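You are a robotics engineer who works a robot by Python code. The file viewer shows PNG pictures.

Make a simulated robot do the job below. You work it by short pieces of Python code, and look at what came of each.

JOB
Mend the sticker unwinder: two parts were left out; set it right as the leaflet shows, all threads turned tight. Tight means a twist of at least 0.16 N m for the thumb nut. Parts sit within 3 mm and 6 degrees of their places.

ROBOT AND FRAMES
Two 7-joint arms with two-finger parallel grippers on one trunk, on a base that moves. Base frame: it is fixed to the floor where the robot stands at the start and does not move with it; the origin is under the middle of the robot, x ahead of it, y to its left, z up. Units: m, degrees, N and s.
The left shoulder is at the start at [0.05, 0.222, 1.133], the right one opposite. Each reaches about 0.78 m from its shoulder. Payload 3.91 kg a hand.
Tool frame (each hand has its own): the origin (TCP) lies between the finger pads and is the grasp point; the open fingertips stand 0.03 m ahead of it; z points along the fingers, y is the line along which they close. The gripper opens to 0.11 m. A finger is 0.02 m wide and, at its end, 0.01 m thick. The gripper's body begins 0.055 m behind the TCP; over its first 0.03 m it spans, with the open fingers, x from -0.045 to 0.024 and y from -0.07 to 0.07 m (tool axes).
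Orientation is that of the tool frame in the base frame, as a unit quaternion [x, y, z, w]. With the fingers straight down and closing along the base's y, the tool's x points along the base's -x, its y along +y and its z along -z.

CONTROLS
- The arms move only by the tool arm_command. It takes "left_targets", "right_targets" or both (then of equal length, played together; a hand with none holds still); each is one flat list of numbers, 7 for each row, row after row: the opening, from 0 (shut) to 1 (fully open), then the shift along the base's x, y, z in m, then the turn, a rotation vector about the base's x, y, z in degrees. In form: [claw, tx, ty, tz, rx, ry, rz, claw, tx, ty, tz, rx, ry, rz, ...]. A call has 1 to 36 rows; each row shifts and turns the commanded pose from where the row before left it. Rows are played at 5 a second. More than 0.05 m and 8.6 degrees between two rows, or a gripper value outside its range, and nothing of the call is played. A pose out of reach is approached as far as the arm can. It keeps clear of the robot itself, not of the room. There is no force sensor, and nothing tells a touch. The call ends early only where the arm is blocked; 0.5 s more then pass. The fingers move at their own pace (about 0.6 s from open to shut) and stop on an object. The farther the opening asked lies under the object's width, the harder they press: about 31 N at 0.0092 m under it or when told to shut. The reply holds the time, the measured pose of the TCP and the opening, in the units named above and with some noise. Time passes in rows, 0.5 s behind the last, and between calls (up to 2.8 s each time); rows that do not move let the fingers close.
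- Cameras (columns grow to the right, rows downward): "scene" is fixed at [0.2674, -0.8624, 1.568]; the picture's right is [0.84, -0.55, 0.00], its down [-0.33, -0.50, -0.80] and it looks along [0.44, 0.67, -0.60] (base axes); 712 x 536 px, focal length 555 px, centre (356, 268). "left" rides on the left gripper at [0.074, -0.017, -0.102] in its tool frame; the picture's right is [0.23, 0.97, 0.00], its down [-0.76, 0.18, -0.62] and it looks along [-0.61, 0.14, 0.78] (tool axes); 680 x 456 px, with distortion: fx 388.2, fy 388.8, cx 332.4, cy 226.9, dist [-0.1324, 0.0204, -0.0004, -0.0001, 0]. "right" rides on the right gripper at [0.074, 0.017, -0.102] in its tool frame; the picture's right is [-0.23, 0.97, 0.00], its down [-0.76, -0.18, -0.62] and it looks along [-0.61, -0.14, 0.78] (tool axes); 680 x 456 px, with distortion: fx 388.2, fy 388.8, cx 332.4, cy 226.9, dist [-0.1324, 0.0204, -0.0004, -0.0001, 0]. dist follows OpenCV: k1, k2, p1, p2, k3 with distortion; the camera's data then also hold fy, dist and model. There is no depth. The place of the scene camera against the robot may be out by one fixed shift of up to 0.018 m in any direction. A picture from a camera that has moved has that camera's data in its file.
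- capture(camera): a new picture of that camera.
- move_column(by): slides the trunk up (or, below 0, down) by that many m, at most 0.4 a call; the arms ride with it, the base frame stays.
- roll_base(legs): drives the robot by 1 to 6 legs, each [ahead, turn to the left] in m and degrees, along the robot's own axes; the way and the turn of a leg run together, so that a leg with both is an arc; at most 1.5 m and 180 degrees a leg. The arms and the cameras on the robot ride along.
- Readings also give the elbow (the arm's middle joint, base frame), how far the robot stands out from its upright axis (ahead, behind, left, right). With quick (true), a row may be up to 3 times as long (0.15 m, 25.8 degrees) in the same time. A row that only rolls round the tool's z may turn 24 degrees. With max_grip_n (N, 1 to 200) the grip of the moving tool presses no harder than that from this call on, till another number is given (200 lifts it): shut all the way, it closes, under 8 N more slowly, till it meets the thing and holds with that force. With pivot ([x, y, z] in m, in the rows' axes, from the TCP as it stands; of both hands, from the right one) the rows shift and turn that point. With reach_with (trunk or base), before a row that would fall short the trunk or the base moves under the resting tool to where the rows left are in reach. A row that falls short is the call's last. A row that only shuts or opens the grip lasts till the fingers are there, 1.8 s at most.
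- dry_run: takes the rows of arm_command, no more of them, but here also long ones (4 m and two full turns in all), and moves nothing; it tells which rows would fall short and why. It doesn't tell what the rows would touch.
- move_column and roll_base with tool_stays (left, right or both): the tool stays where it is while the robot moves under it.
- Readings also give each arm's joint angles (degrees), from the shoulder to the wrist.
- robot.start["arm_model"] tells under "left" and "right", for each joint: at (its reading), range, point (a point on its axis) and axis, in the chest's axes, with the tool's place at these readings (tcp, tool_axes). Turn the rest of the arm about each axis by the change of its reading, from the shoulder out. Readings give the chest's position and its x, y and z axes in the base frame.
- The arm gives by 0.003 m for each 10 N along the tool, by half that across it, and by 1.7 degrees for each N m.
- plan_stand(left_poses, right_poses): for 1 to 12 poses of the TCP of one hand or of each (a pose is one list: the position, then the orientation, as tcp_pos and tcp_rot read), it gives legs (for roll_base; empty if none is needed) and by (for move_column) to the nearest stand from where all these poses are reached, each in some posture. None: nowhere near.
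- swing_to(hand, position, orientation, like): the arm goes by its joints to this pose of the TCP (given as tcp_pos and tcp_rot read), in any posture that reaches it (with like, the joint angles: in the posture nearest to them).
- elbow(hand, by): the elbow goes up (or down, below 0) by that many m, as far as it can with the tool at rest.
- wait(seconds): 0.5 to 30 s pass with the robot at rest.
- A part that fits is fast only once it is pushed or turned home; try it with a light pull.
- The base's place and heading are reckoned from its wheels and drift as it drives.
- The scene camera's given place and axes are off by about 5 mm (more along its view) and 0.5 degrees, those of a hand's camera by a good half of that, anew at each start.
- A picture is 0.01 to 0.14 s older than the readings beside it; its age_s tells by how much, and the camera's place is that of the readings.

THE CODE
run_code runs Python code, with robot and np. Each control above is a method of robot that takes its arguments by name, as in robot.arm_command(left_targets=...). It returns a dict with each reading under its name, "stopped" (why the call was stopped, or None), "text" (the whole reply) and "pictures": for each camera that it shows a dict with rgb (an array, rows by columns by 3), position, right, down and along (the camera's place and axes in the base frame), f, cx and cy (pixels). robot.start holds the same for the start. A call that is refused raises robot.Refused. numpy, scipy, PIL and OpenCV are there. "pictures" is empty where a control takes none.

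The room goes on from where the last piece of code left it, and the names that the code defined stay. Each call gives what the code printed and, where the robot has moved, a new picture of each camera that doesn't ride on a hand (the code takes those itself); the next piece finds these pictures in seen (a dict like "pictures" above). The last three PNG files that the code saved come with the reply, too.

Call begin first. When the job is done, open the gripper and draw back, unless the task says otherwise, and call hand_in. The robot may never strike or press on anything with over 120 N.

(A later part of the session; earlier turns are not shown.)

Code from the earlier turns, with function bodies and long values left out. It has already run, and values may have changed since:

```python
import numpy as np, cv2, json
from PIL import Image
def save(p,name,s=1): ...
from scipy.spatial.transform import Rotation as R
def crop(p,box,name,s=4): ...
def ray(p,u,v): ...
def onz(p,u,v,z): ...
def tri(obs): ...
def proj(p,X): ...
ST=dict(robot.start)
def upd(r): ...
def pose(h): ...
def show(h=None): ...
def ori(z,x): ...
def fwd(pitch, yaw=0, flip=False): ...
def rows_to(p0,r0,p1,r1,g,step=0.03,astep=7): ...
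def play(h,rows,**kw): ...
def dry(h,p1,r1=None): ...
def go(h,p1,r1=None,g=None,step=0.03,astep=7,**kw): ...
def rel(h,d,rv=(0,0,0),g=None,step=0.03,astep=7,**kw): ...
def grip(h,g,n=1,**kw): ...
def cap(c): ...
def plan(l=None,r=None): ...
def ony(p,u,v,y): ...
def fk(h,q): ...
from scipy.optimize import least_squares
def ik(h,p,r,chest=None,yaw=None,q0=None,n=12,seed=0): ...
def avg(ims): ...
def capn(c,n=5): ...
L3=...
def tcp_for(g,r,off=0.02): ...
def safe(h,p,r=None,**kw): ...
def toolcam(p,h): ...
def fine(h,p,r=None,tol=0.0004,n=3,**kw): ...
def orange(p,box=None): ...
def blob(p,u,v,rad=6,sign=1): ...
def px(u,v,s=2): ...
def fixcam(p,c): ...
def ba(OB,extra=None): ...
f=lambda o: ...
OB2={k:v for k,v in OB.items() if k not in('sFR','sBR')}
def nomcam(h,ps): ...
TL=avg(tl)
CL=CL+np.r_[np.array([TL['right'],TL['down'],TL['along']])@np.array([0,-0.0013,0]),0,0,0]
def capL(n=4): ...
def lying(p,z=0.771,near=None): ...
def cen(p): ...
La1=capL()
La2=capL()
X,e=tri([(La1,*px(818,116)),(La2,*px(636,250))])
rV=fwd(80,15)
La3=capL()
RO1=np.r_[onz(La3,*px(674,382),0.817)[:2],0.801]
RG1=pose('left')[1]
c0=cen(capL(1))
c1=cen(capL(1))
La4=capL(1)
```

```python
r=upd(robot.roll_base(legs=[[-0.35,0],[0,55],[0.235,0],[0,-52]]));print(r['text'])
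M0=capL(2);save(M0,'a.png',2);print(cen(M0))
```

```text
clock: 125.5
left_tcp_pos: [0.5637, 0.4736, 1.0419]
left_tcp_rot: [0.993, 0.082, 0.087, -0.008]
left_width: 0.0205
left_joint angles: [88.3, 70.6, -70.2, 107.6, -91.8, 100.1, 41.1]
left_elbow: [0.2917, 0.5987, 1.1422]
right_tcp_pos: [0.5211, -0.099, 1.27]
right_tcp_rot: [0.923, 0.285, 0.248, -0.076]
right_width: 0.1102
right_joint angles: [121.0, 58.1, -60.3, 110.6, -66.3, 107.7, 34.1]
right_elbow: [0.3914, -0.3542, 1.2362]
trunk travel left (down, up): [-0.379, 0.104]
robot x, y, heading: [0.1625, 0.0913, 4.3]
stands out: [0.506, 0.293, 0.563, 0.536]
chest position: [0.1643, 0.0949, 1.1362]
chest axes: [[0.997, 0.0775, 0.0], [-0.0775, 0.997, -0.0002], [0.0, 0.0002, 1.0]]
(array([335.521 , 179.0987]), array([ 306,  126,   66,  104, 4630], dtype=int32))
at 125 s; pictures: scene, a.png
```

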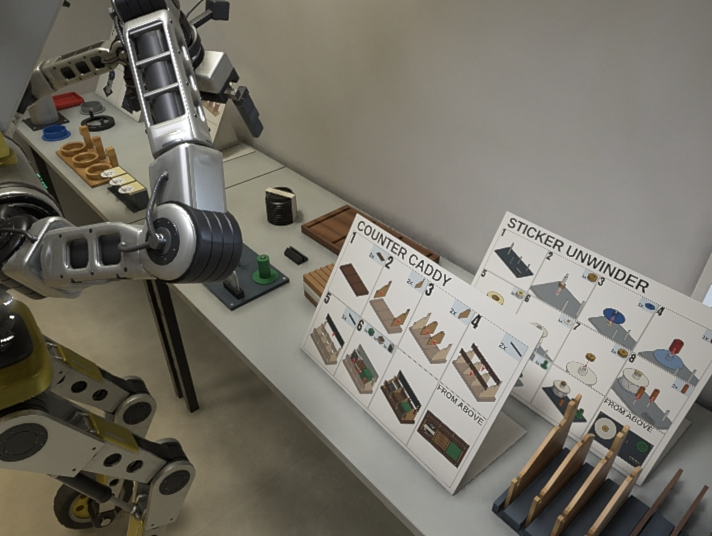

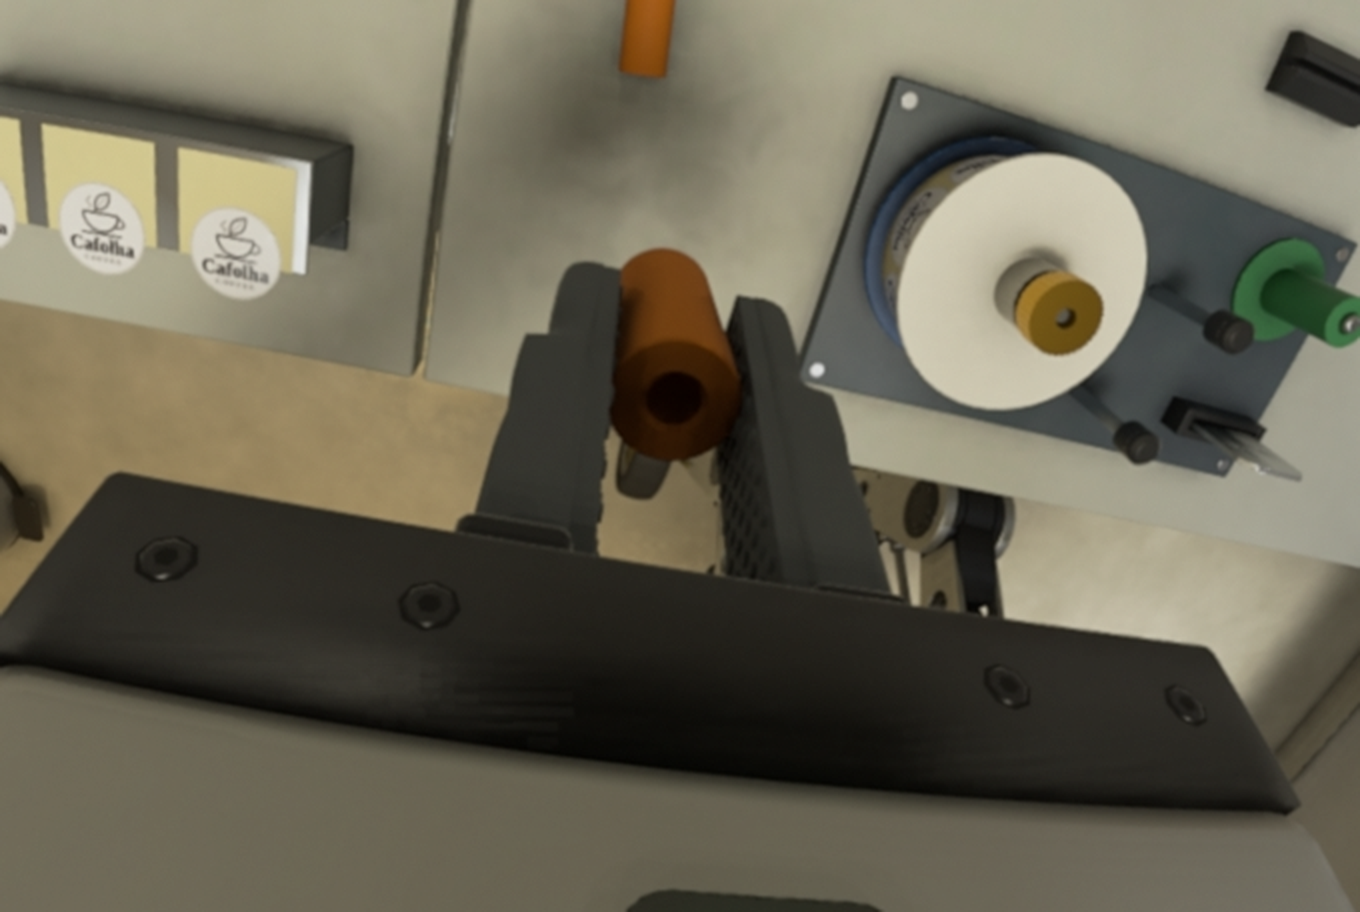

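```python
VR=[]
safe('right',[0.54,0.0,1.08],fwd(60,40));show('right')
for p,r in [([0.55,0.15,0.94],fwd(50,55)),([0.58,0.17,0.94],fwd(85,90)),([0.58,0.19,0.94],fwd(80,25)),([0.58,0.19,0.94],fwd(70,-15))]:
    try:
        safe('right',p,r);show('right');upd(robot.wait(seconds=0.5));VR.append(capn('right',6))
    except RuntimeError as e: print(e)
def sheet(ps,name,s=1.0,cols=2):
    w,h=int(680*s),int(456*s);W=Image.new('RGB',(w*cols,h*((len(ps)+cols-1)//cols)))
    for i,p in enumerate(ps): W.paste(Image.fromarray(p['rgb']).resize((w,h),Image.LANCZOS),((i%cols)*w,(i//cols)*h))
    W.save(name)
sheet(VR,'a.png',1.0)
```

```text
right p [ 0.5405 -0.0029  1.0807] z [ 0.382  0.323 -0.866] y [ 0.646 -0.764 -0.   ] w 0.1102 q [99.1, 54.7, -73.3, 133.6, -90.6, 82.3, 45.2] elb [0.4313, -0.3408, 1.1721]
right p [0.5518 0.1522 0.9407] z [ 0.373  0.527 -0.764] y [ 0.816 -0.578 -0.001] w 0.1102 q [78.2, 30.5, -89.5, 124.2, -131.3, 62.9, 50.3] elb [0.4998, -0.2376, 1.0829]
right p [0.5775 0.1699 0.9401] z [-0.003  0.079 -0.997] y [ 1.     0.004 -0.003] w 0.1102 q [91.9, 9.3, -93.7, 88.8, -87.3, 82.0, -6.4] elb [0.5289, -0.1281, 1.1462]
right p [0.5801 0.19   0.9397] z [ 0.157  0.073 -0.985] y [ 0.421 -0.907 -0.   ] w 0.1102 q [93.3, 5.7, -95.3, 91.3, -96.0, 80.7, 65.9] elb [0.5308, -0.1088, 1.1505]
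right p [0.5802 0.1895 0.9393] z [ 0.327 -0.095 -0.94 ] y [-0.263 -0.965  0.006] w 0.1102 q [95.2, -0.5, -98.5, 91.1, -103.4, 89.0, 112.0] elb [0.5237, -0.0783, 1.1636]
at 138 s; pictures: scene, a.png
```

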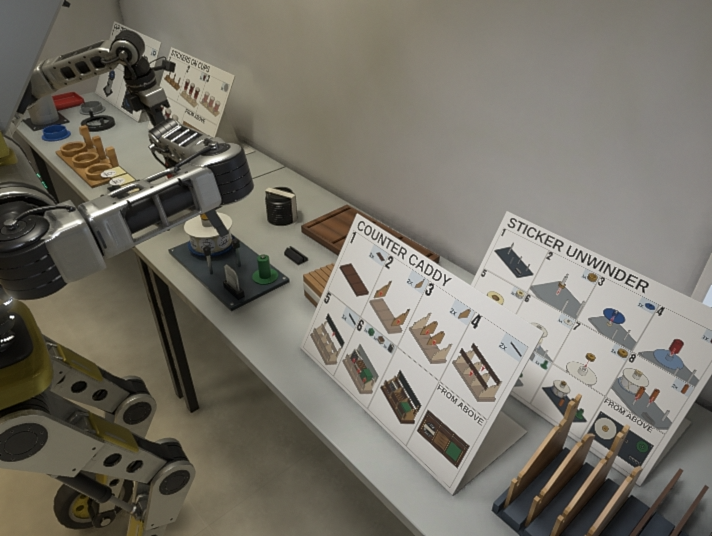

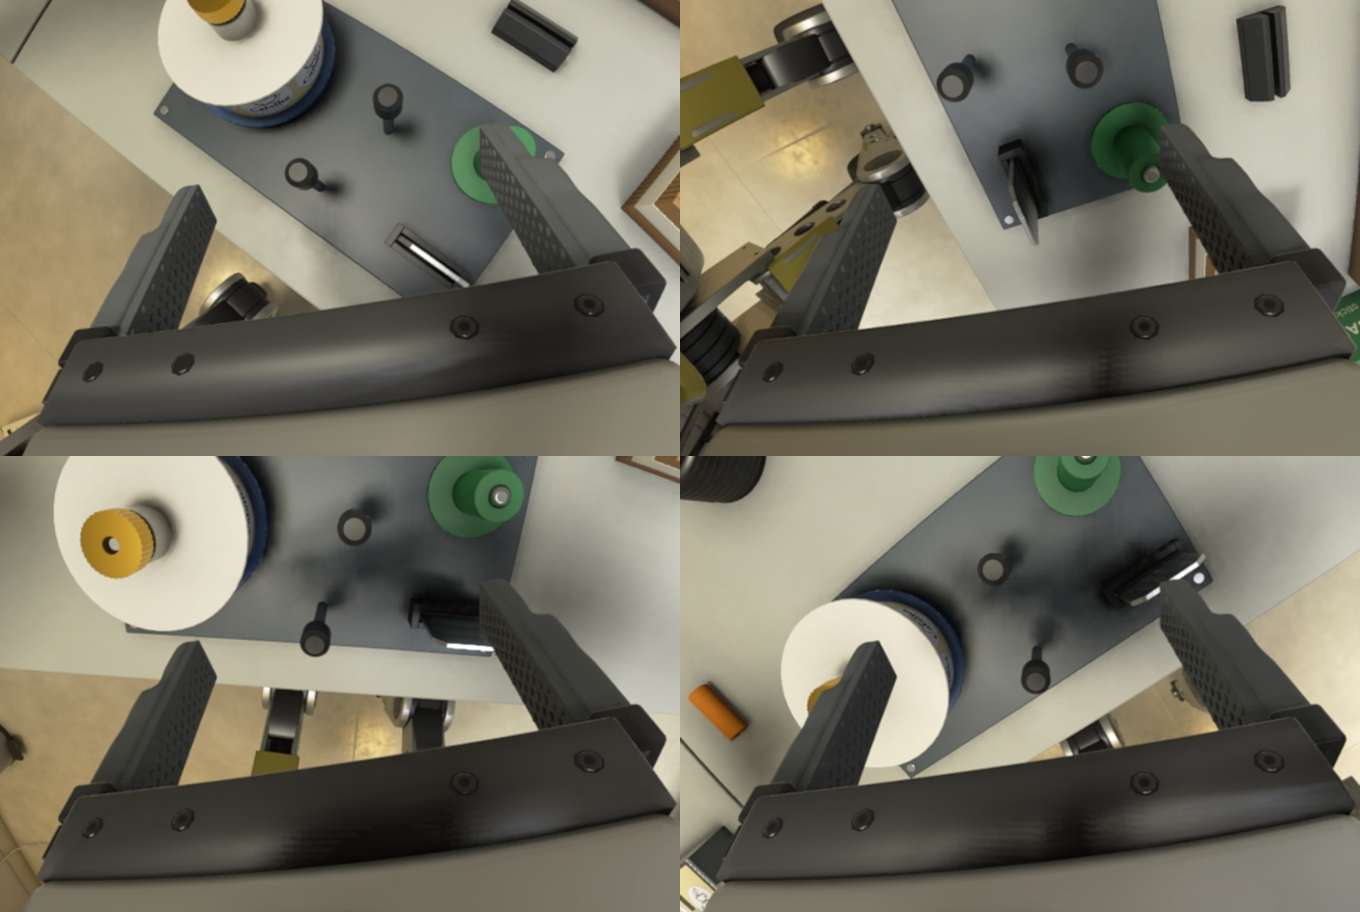

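```python
safe('right',[0.55,0.13,0.96],fwd(45,50))
safe('right',[0.53,0.10,0.91],fwd(12,62));show('right');upd(robot.wait(seconds=0.5));VR.append(capn('right',6))
save(VR[-1],'a.png',2.2)
OR={'cap1':[(0,301,173),(1,273,82),(2,314,184),(3,355,223)],'cap2':[(0,387,97),(1,406,70),(2,354,73),(3,313,114)],
'sFL':[(0,164,110),(3,231,312)],'sFR':[(1,329,220),(3,519,122)],'green':[(1,471,173),(2,501,40)]}
OR={k:[(VR[i],*blob(VR[i],u,v,rad=12 if 'cap' in k else 8)) for i,u,v in o] for k,o in OR.items()}
for k,o in OR.items(): print(k,[(round(u,1),round(v,1)) for p,u,v in o],tri(o))
```

```text
right p [0.532  0.1003 0.9109] z [ 0.457  0.865 -0.208] y [ 0.885 -0.466  0.006] w 0.1102 q [21.7, 49.2, -58.8, 128.8, -164.6, 17.4, 27.8] elb [0.3303, -0.327, 0.9462]
cap1 [(np.float64(297.5), np.float64(171.5)), (np.float64(272.1), np.float64(85.5)), (np.float64(310.1), np.float64(202.1)), (np.float64(349.8), np.float64(237.1))] (array([0.5491, 0.1969, 0.8661]), [0.0055, 0.0056, 0.0029, 0.0054])
cap2 [(np.float64(387.2), np.float64(96.2)), (np.float64(400.9), np.float64(70.0)), (np.float64(350.6), np.float64(67.8)), (np.float64(311.9), np.float64(111.7))] (array([0.6147, 0.1898, 0.8496]), [0.0012, 0.0009, 0.0012, 0.002])
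sFL [(np.float64(163.6), np.float64(109.8)), (np.float64(228.0), np.float64(302.1))] (array([0.4972, 0.3608, 0.7467]), [0.0015, 0.0015])
sFR [(np.float64(328.4), np.float64(219.5)), (np.float64(518.4), np.float64(121.8))] (array([0.5487, 0.0765, 0.7949]), [0.0019, 0.0019])
green [(np.float64(474.7), np.float64(171.4)), (np.float64(497.3), np.float64(42.5))] (array([0.6456, 0.1278, 0.8573]), [0.0023, 0.0023])
at 143 s; pictures: scene, a.png
```

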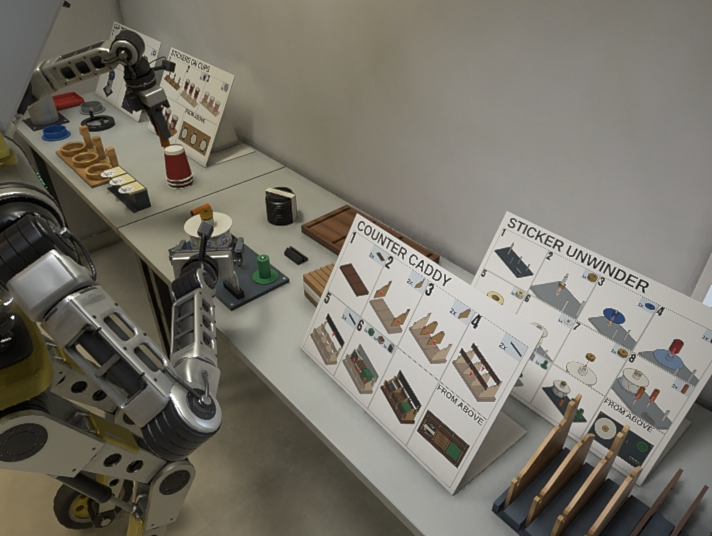

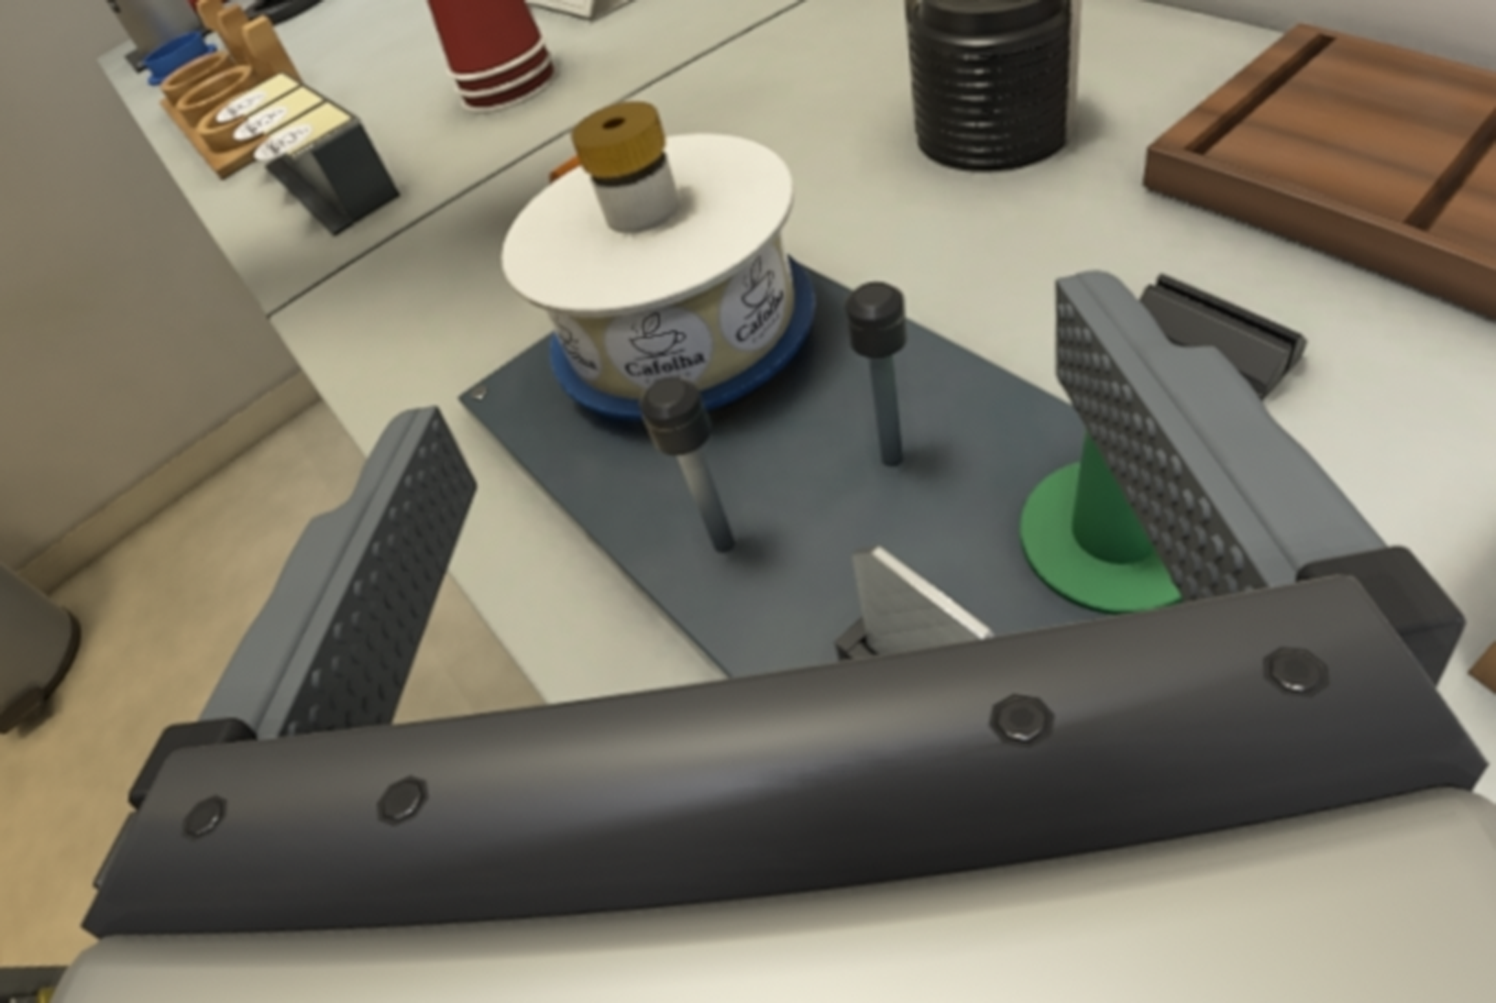

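```python
from PIL import ImageDraw
def patches(items,name,half=24,s=6,cols=5,gamma=0.7):
    n=len(items);sz=2*half*s;W=Image.new('RGB',(sz*cols,sz*((n+cols-1)//cols)))
    for i,(lab,p,u,v) in enumerate(items):
        M=np.array([[1/s,0,u-(sz/2-.5)/s],[0,1/s,v-(sz/2-.5)/s]])
        im=cv2.warpAffine(p['rgb'],M,(sz,sz),flags=cv2.INTER_CUBIC|cv2.WARP_INVERSE_MAP)
        im=Image.fromarray((255*(im/255.)**gamma).astype(np.uint8));d=ImageDraw.Draw(im);c=sz/2
        for a,b in[(-12,-4),(4,12)]:
            d.line([c+a,c,c+b,c],fill=(255,0,0));d.line([c,c+a,c,c+b],fill=(255,0,0))
        d.text((3,3),lab,fill=(0,255,255));W.paste(im,((i%cols)*sz,(i//cols)*sz))
    W.save(name)
G={'cap1':[(0,301,173),(1,273,82),(2,314,184),(3,355,223),(4,304.5,180)],'cap2':[(0,387,97),(1,406,70),(2,354,73),(3,313,114),(4,397.7,135.5)],
'sFL':[(0,163.6,109.8),(3,230.5,312),(4,217,179)],'sFR':[(1,328.4,219.5),(3,518.4,121.8)],'green':[(1,471,173),(2,501,40)],'nut':[(2,110,88),(4,278.7,55.5)],
'cFL':[(0,154,112),(2,125,176),(3,231,321),(4,208,181)],'cFR':[(1,323,229),(3,533,124)],'hold':[(0,492,35),(1,557,12)]}
patches([(k+str(i),VR[i],u,v) for k,o in G.items() for i,u,v in o],'a.png',half=20,s=6,cols=5)
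```

```text
at 143 s; pictures: a.png
```

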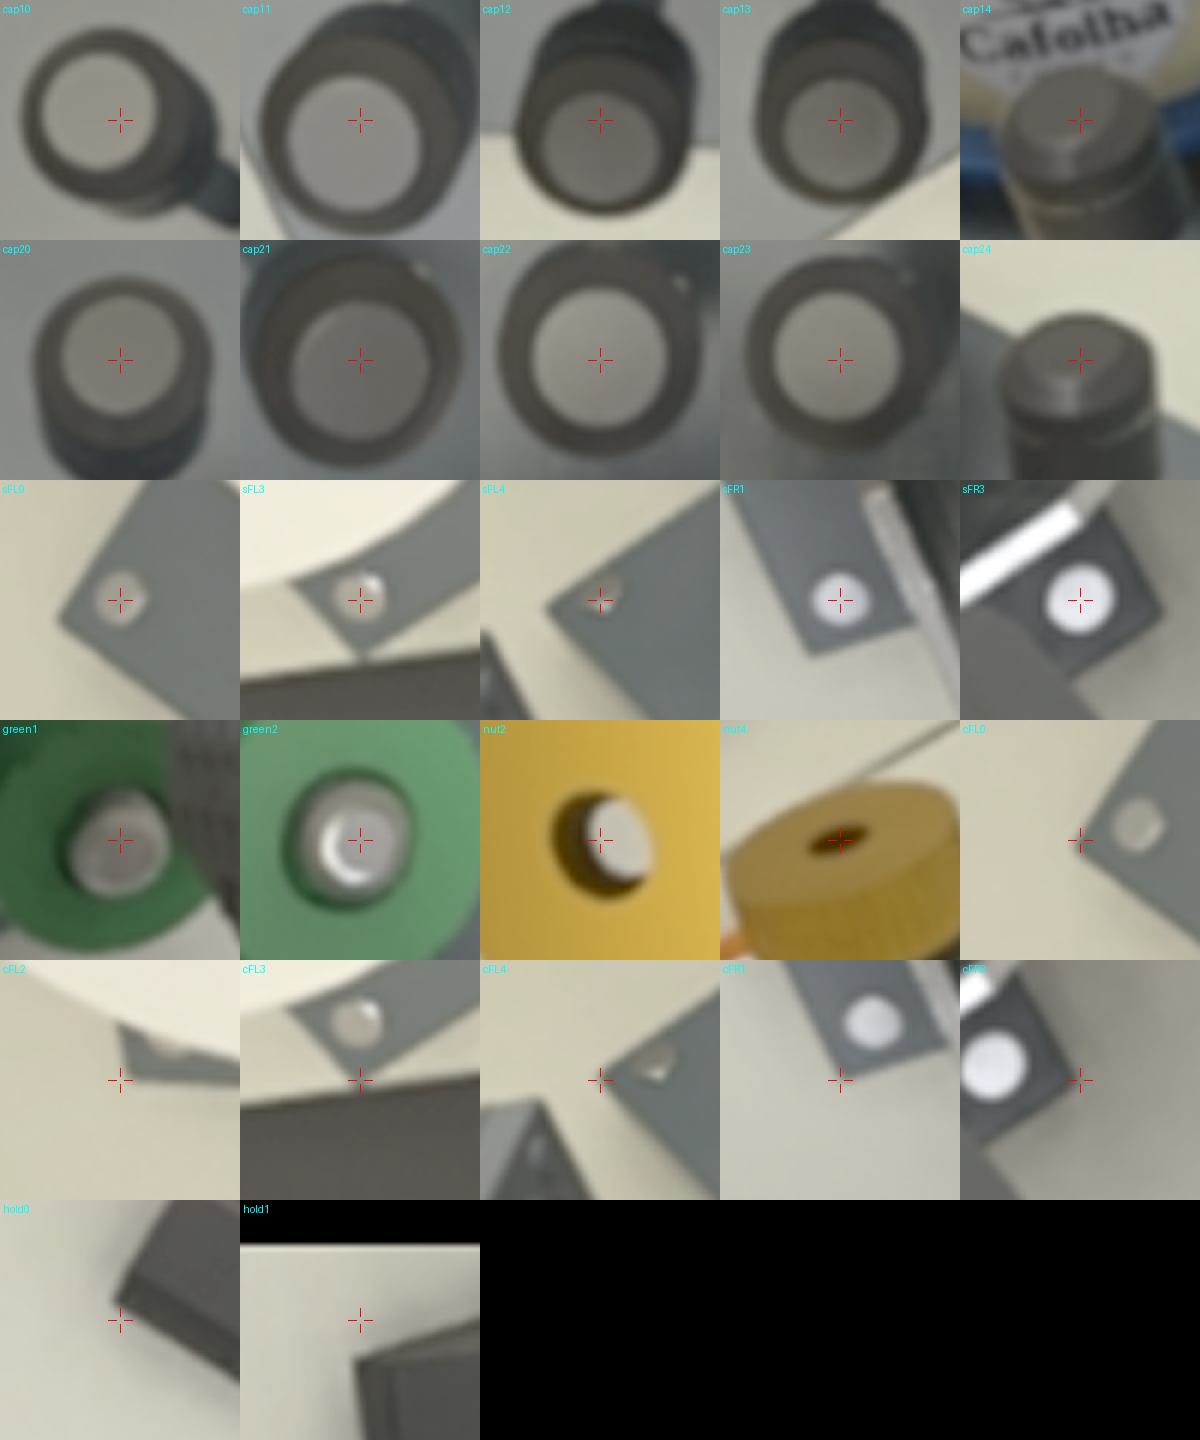

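```python
D={'cap1':[(-22,-9),(-6,23),(1,28),(0,14),(-6,-15)],'cap2':[(1,-6),(1,10),(-1,-3),(-4,-4),(0,-13)],'sFL':[(0,-2),(-1,-2),(2,-4)],'sFR':[(0,-1),(0,-1)],'green':[(2,13),(1,6)],'nut':[(3,5),(-2,0)],'cFL':[(-5,7),(8,0),(2,5),(-2,-4)],'cFR':[(2,1),(-2,-2)]}
OR={k:[(VR[i],u+d[0]/6,v+d[1]/6) for (i,u,v),d in zip(G[k],D[k])] for k in D}
for k,o in OR.items(): print(k,tri(o))
CR,PR=ba(OR)
for k,v in PR.items(): print(k,v,tri([(fixcam(p,CR),u,vv) for p,u,vv in OR[k]])[1])
tr_=[]
for i in range(12):
    p=cap('right');tr_.append(toolcam(p,'right'))
TR=avg(tr_);TRc=fixcam(TR,CR);print(TR['position'],TRc['position'])
for u,v in [(437,407),(476,487),(1057,281),(1058,374)]: print(onz(TRc,*px(u,v,2.2),0.03))
for k,(u,v) in dict(cap1=(1139,446),cap2=(1232,335),nut=(1066,317),sFL=(817,370)).items(): print(k,onz(M0,*px(u,v),PR[k][2]))
```

```text
cap1 (array([0.5482, 0.196 , 0.8487]), [0.0004, 0.0025, 0.0016, 0.0039, 0.0029])
cap2 (array([0.615 , 0.1885, 0.8482]), [0.0005, 0.003, 0.0015, 0.0039, 0.0026])
sFL (array([0.5009, 0.3451, 0.7717]), [0.0006, 0.0032, 0.0027])
sFR (array([0.5487, 0.0763, 0.7942]), [0.0019, 0.0019])
green (array([0.6465, 0.1222, 0.8489]), [0.0012, 0.0012])
nut (array([0.5895, 0.299 , 0.8767]), [0.0016, 0.0016])
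cFL (array([0.4916, 0.3495, 0.7728]), [0.0012, 0.0011, 0.0028, 0.0031])
cFR (array([0.5425, 0.067 , 0.7924]), [0.0017, 0.0017])
c mm [-2.4501 -3.5195 -1.9807] deg [-0.1484  0.0039  0.151 ] sd [0.8874 1.2709 3.4084] rms 0.787102088487635
cap1 [0.5493 0.1993 0.8488] [0.0011, 0.0003, 0.0004, 0.0003, 0.0009]
cap2 [0.6164 0.1915 0.8486] [0.0012, 0.0004, 0.0003, 0.0003, 0.001]
sFL [0.5018 0.3491 0.7717] [0.0006, 0.0005, 0.0004]
sFR [0.5462 0.0707 0.7781] [0.0001, 0.0001]
green [0.6491 0.119  0.8351] [0.0001, 0.0001]
nut [0.5915 0.3026 0.8779] [0.0004, 0.0004]
cFL [0.4926 0.3539 0.7719] [0.0012, 0.0005, 0.0006, 0.0003]
cFR [0.5397 0.0609 0.7763] [0.0004, 0.0004]
[ 0.075   0.0176 -0.103 ] [ 0.0795  0.0161 -0.1024]
[ 0.0097 -0.0569  0.03  ]
[-0.0095 -0.0574  0.03  ]
[0.0094 0.0558 0.03  ]
[-0.0092  0.0558  0.03  ]
cap1 [0.5498 0.2099 0.8488]
cap2 [0.6159 0.2018 0.8486]
nut [0.5912 0.3069 0.8779]
sFL [0.5019 0.349  0.7717]
at 143 s; pictures: none, as the robot has not moved
```

```python
safe('right',[0.52,0.04,0.93],fwd(12,62))
VL=[]
for p,r in [([0.56,0.34,0.99],fwd(60,-25)),([0.56,0.29,0.97],fwd(35,-50)),([0.60,0.25,0.97],fwd(78,-45)),([0.57,0.27,0.97],fwd(75,15))]:
    try:
        safe('left',p,r);show('left');upd(robot.wait(seconds=0.5));VL.append(capn('left',6))
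    except RuntimeError as e: print(e)
sheet(VL,'a.png',1.0)
items=[]
for k in ['cap1','cap2','sFL','sFR','green','nut','cFL','cFR']:
    for i,p in enumerate(VL):
        u,v=proj(fixcam(p,CL),PR[k])[0]
        if 10<u<670 and 10<v<300: items.append((k+'_%d'%i,p,u,v))
patches(items,'b.png',half=20,s=6,cols=6)
```

```text
left p [0.561  0.3418 0.9886] z [ 0.45  -0.212 -0.868] y [-0.421 -0.907  0.003] w 0.0205 q [76.3, 70.0, -70.8, 129.4, -104.4, 71.6, 30.7] elb [0.2973, 0.6014, 1.1153]
left p [0.5602 0.2893 0.9685] z [ 0.527 -0.632 -0.568] y [-0.769 -0.639 -0.003] w 0.0205 q [62.4, 76.5, -73.2, 129.7, -98.4, 30.9, -3.8] elb [0.2553, 0.6118, 1.0984]
left p [0.6007 0.2507 0.9719] z [ 0.143 -0.143 -0.979] y [-0.708 -0.707  0.   ] w 0.0205 q [84.8, 41.2, -79.8, 107.2, -94.9, 86.4, 15.9] elb [0.4165, 0.5172, 1.1202]
left p [0.5691 0.2693 0.9704] z [ 0.256  0.072 -0.964] y [ 0.262 -0.965 -0.002] w 0.0205 q [87.1, 42.4, -82.2, 119.1, -104.5, 95.3, 85.9] elb [0.4118, 0.5249, 1.1211]
at 154 s; pictures: scene, a.png, b.png
```

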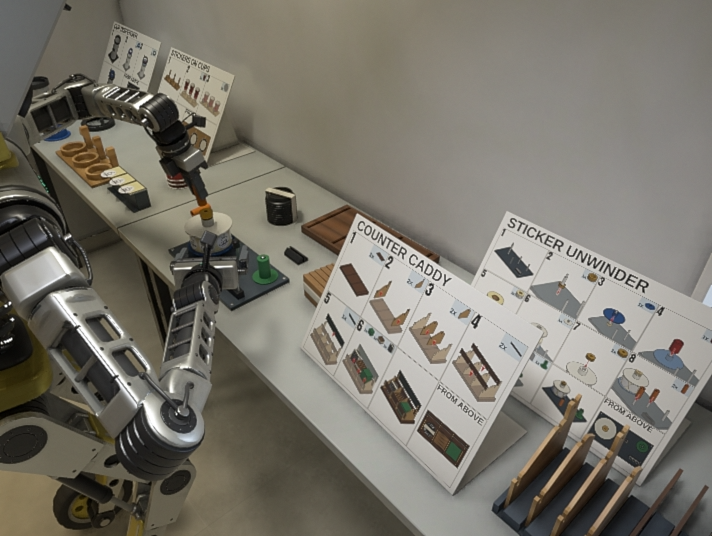

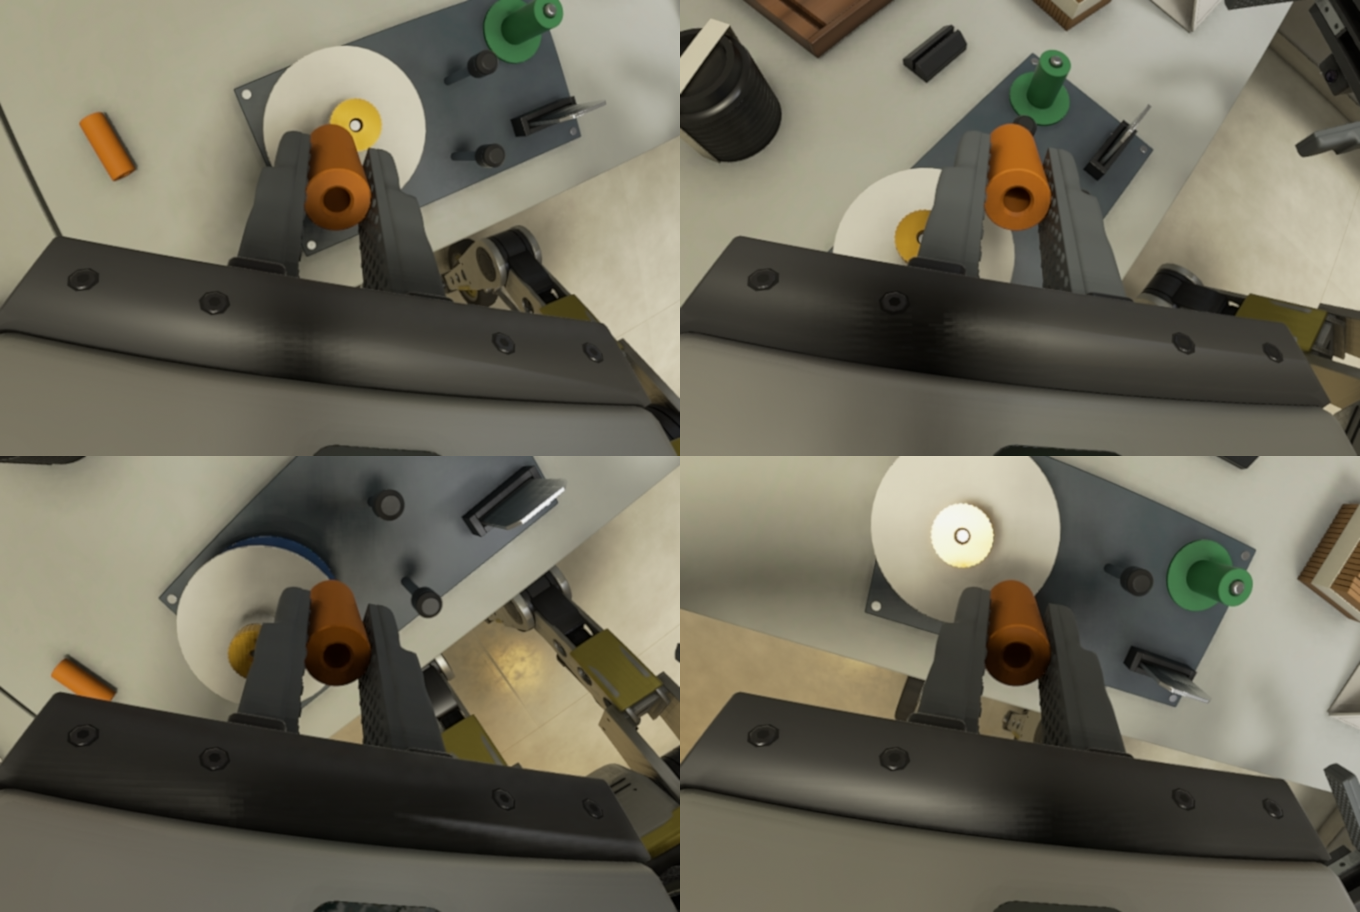

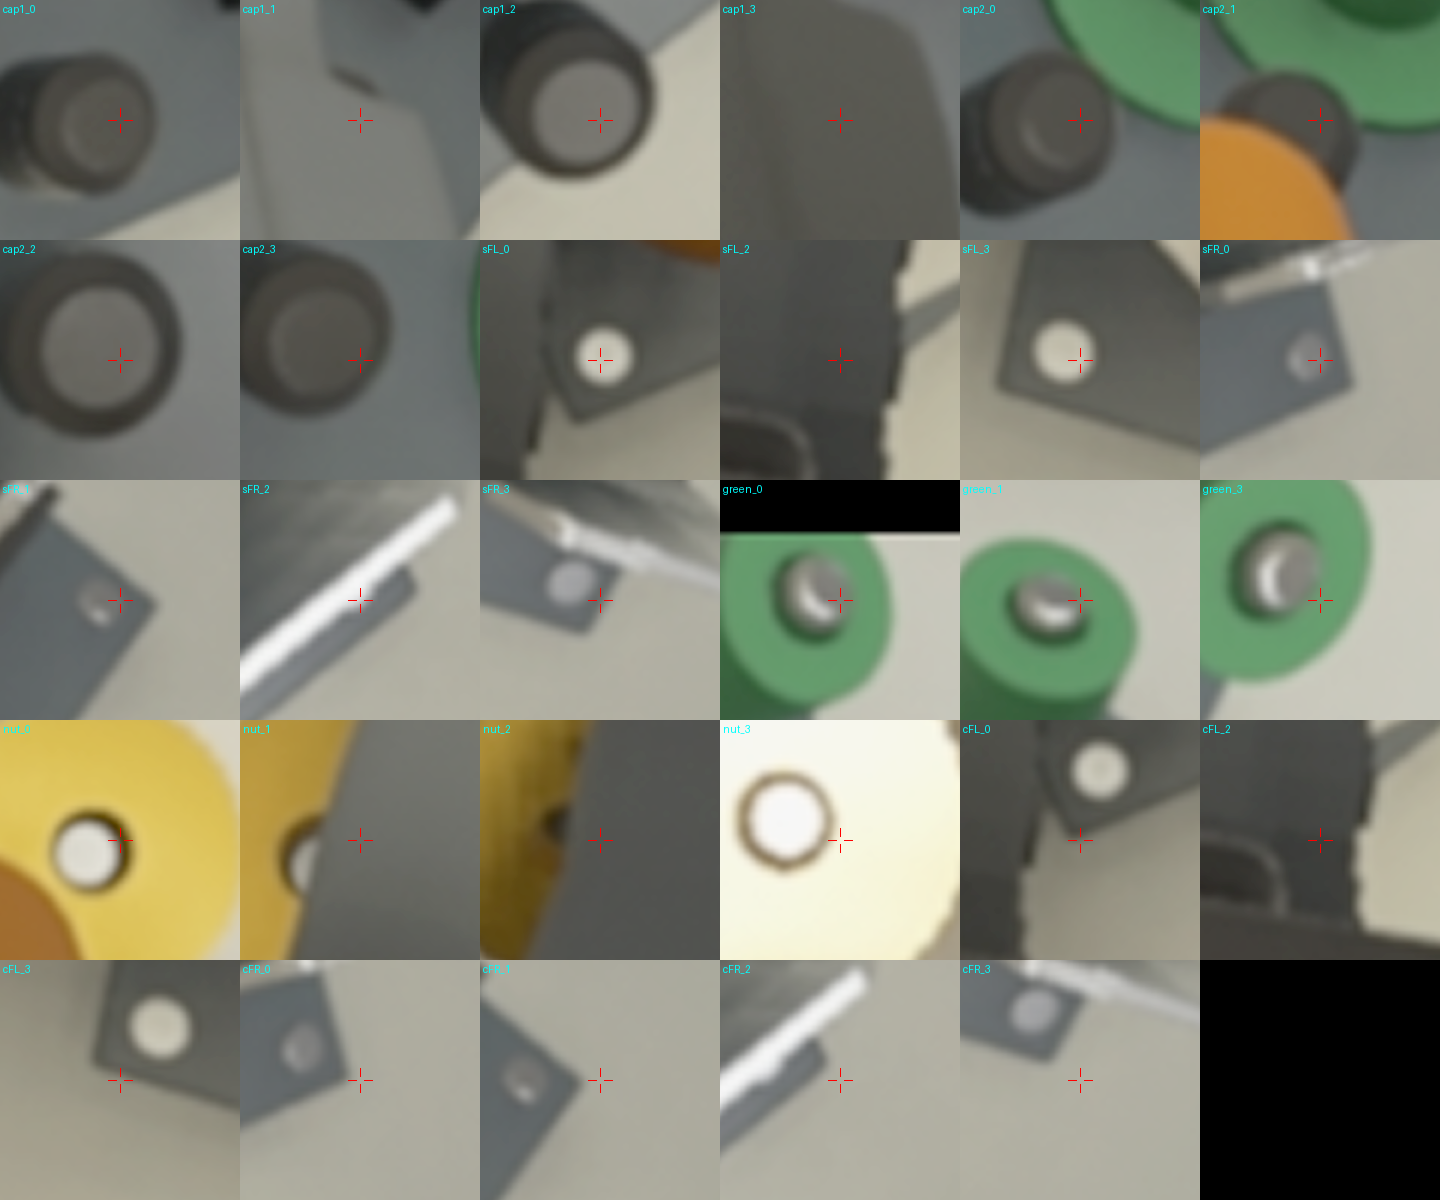

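```python
DL={'cap1_0':(-14,2),'cap1_2':(-14,-8),'cap2_0':(-19,2),'cap2_2':(-20,-13),'cap2_3':(-38,-20),'sFL_0':(4,-4),'sFL_3':(-16,-9),'sFR_0':(-13,-3),'sFR_1':(-23,2),'sFR_3':(-29,-17),'green_0':(-17,-12),'green_1':(-26,-6),'green_3':(-27,-28),'nut_0':(-28,11),'nut_3':(-54,-19),'cFL_3':(-27,-17),'cFR_0':(-9,-5),'cFR_1':(-19,4),'cFR_2':(-12,-17),'cFR_3':(-29,-17)}
OBS=[(k,'R',p,u,v) for k in OR for p,u,v in OR[k]]
for lab,p,u,v in items:
    if lab in DL: OBS.append((lab.split('_')[0],'L',p,u+DL[lab][0]/6,v+DL[lab][1]/6))
for k,o in OB2.items():
    if 'cap' in k: continue
    for p,u,v in o: OBS.append(('old'+k,'L',p,u,v))
tipsL=[((379,222),-1,1,.1103),((951,347),1,1,.1103),((379,312),-1,-1,.1103),((912,420),1,-1,.1103),((528,251),-1,1,.0549),((824,316),1,1,.0549),((793,395),1,-1,.0549)]
tipsR=[((437,407),-1,1,.1102),((476,487),-1,-1,.1102),((1057,281),1,1,.1102),((1058,374),1,-1,.1102)]
def joint(OBS,usetips=True):
    ks=sorted({o[0] for o in OBS});X0=np.concatenate([tri([o[2:] for o in OBS if o[0]==k])[0] for k in ks]);ix={k:i for i,k in enumerate(ks)}
    def f(x):
        c={'L':x[:6],'R':x[6:12]};e=x[12:15];P=x[15:].reshape(-1,3);out=[]
        for k,h,p,u,v in OBS: out+=list((proj(fixcam(p,c[h]),P[ix[k]])[0]-[u,v])/0.9)
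        if usetips:
            for T,tp,h,s in[(TL,tipsL,'L',2),(TR,tipsR,'R',2.2)]:
                for uv,sy,sx,w in tp: out+=list((proj(fixcam(T,c[h]),[sx*(0.01-e[0]),sy*(w/2+e[1]),0.03-e[2]])[0]-px(*uv,s))/2.0)
        out+=[(P[ix['cap1'],2]-P[ix['cap2'],2])/0.0003,(P[ix['sFL'],2]-P[ix['sFR'],2])/0.0003]
        return np.r_[out,x[:3]/0.003,x[3:6]/np.radians(.3),x[6:9]/0.003,x[9:12]/np.radians(.3),e/0.001]
    s=least_squares(f,np.r_[np.zeros(15),X0],loss='soft_l1',x_scale=0.001)
    print('L',s.x[:3]*1e3,np.degrees(s.x[3:6]),'R',s.x[6:9]*1e3,np.degrees(s.x[9:12]),'e',s.x[12:15]*1e3,'rms',np.sqrt(np.mean(s.fun**2)))
    return s.x[:6],s.x[6:12],{k:s.x[15:].reshape(-1,3)[i] for k,i in ix.items()}
CL,CR,PP=joint(OBS)
for k,v in PP.items(): print(k,v,tri([(fixcam(p,CL if h=='L' else CR),u,vv) for kk,h,p,u,vv in OBS if kk==k])[1])
def capR(n=4): return fixcam(capn('right',n),CR)
V4=fixcam(VR[4],CR)
def zon(p,u,v,xy):
    o,d=ray(p,u,v);t=((np.array(xy[:2])-o[:2])@d[:2])/(d[:2]@d[:2]);return o+t*d
crop(V4,(280,110,430,260),'a.png',8)
```

```text
L [-1.4537  2.9234 -2.7981] [-0.1167  0.236   0.0152] R [-2.2128 -2.0289 -5.0163] [ 0.0634 -0.0719 -0.1696] e [0.3756 1.7499 1.1706] rms 0.890004731202643
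cFL [0.4907 0.3574 0.77  ] [0.0012, 0.0004, 0.0011, 0.0003, 0.0006]
cFR [0.5385 0.0569 0.7693] [0.0012, 0.0005, 0.0018, 0.0013, 0.0004, 0.0021]
cap1 [0.5484 0.1997 0.8481] [0.0011, 0.0003, 0.0005, 0.0002, 0.001, 0.0007, 0.0004]
cap2 [0.6169 0.1923 0.848 ] [0.0011, 0.0007, 0.0007, 0.0001, 0.0014, 0.0011, 0.0005, 0.0019]
green [0.6509 0.1175 0.8314] [0.0006, 0.0007, 0.0009, 0.0012, 0.0014]
nut [0.5905 0.3057 0.8775] [0.0009, 0.0005, 0.0008, 0.001]
oldAbot [ 0.9153 -0.0966  0.7613] [0.0002, 0.0002, 0.0003]
oldB [ 0.9458 -0.1711  0.8354] [0.0006, 0.0007, 0.0005, 0.0004]
oldcBL [0.65   0.3773 0.7718] [0.0005, 0.0005, 0.0003]
oldcFL [0.4935 0.3536 0.7715] [0.0008, 0.0008]
oldcFR [0.5365 0.0565 0.7704] [0.0001, 0.001, 0.001]
oldfoot [ 1.0425 -0.2471  0.7588] [0.0003, 0.0002, 0.0003, 0.0005]
oldgreen [0.6495 0.1143 0.8292] [0.0003, 0.0006, 0.0004]
oldnut [0.5907 0.3032 0.8788] [0.0004, 0.0002, 0.0002]
oldsBL [0.6427 0.3672 0.7764] [0.0004, 0.0002, 0.0003]
oldsFL [0.5029 0.3469 0.7772] [0.0002, 0.0002]
oldtop [ 1.0026 -0.1094  0.814 ] [0.0003, 0.0008, 0.001, 0.0005]
sFL [0.5006 0.3501 0.7721] [0.0012, 0.0001, 0.001, 0.0014, 0.0011]
sFR [0.5452 0.0676 0.7721] [0.0012, 0.0005, 0.0014, 0.0017, 0.0018]
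at 154 s; pictures: a.png
```

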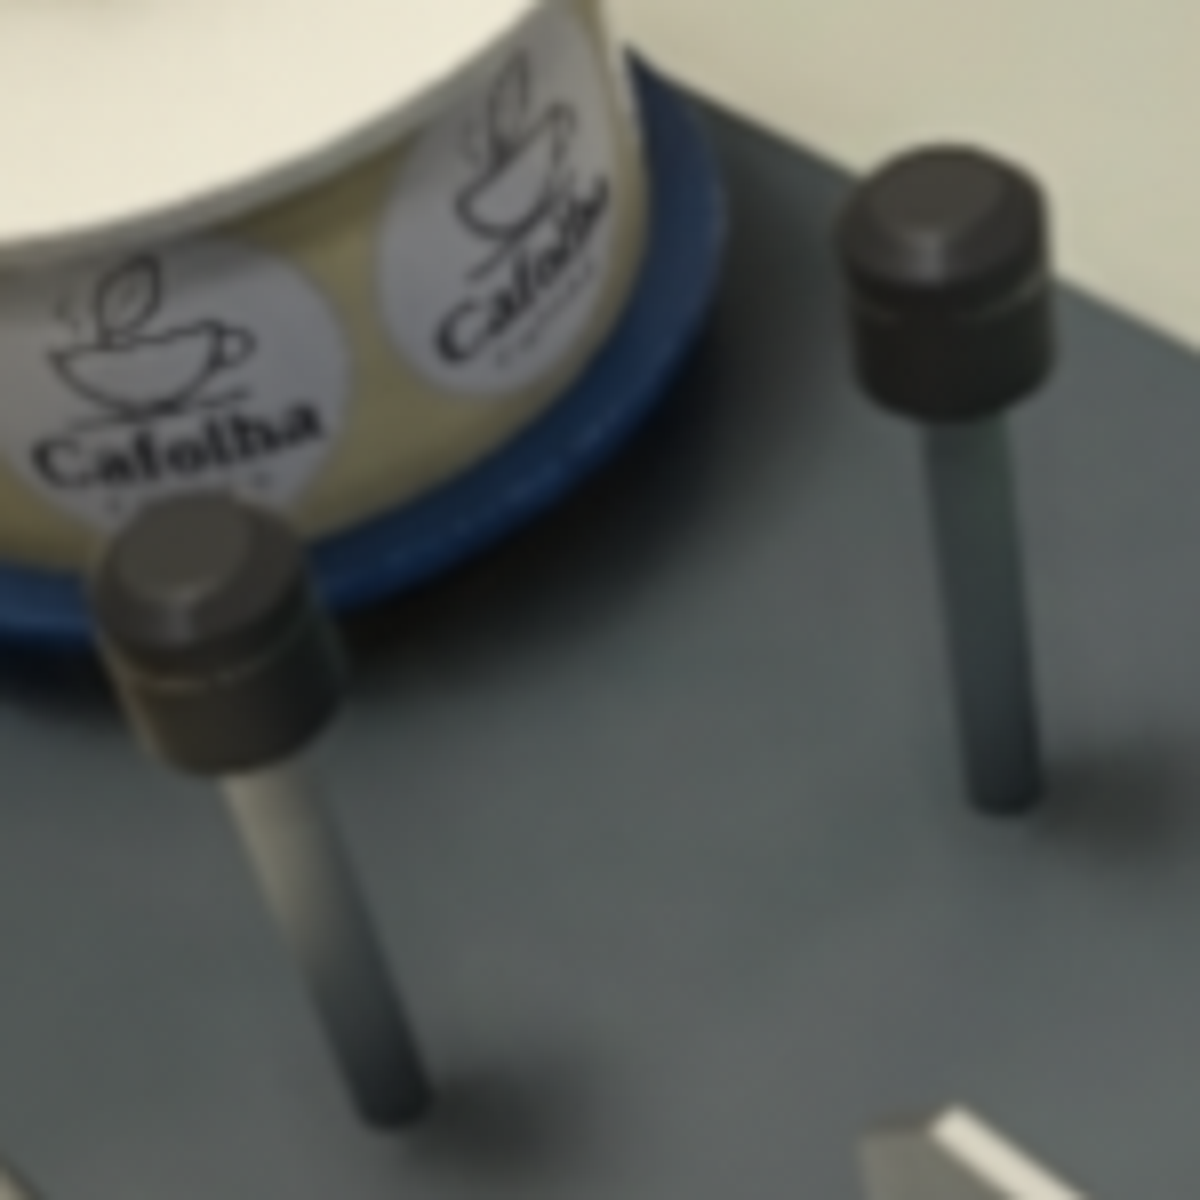

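```python
c2=PP['cap2'];o=V4['position'];dv=(o-c2)[:2];dv/=np.linalg.norm(dv)
print('cap bottom',zon(V4,398.7,162.3,c2[:2]+dv*0.009),'groove',zon(V4,398,149.7,c2[:2]+dv*0.009),'post base',zon(V4,405.3,211.5,c2[:2]+dv*0.004))
print('cap dia',np.linalg.norm(onz(V4,280+840/8,110+250/8,0.843)-onz(V4,280+1050/8,110+240/8,0.843)),'post dia',np.linalg.norm(onz(V4,280+935/8,110+520/8,0.812)-onz(V4,280+1017/8,110+520/8,0.812)))
safe('left',[0.54,0.38,0.99],fwd(55,-25))
safe('left',[0.50,0.37,0.94],fwd(22,-45));show('left')
rC=fwd(90,55)
safe('right',[0.56,0.10,0.96],fwd(50,55))
safe('right',[c2[0],c2[1],0.93],rC,g=0.36);show('right')
fine('right',[c2[0],c2[1],0.89],rC,step=0.015,tol=0.001,n=2)
N1=capR();N2=capL();save(N1,'a.png',2);save(N2,'b.png',2)
print(proj(N1,c2)*2)
```

```text
cap bottom [0.6117 0.1849 0.8304] groove [0.6121 0.1846 0.8415] post base [0.6148 0.1888 0.773 ]
cap dia 0.017520810591851222 post dia 0.007429577484285666
left p [0.5009 0.3719 0.9434] z [ 0.661 -0.651 -0.373] y [-0.701 -0.713  0.002] w 0.0205 q [92.5, 101.0, -120.8, 131.4, -27.8, 13.9, -87.5] elb [0.1334, 0.6101, 1.1177]
right p [0.6165 0.1927 0.9289] z [-0.003  0.001 -1.   ] y [ 0.819 -0.573 -0.003] w 0.0394 q [75.1, -2.1, -70.6, 71.3, -110.9, 103.3, 17.7] elb [0.5154, -0.073, 1.0558]
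err mm [-1.3 -0.4  2.2] deg [0.05 0.15 0.03]
[[672.4983 308.9719]]
at 162 s; pictures: scene, a.png, b.png
```

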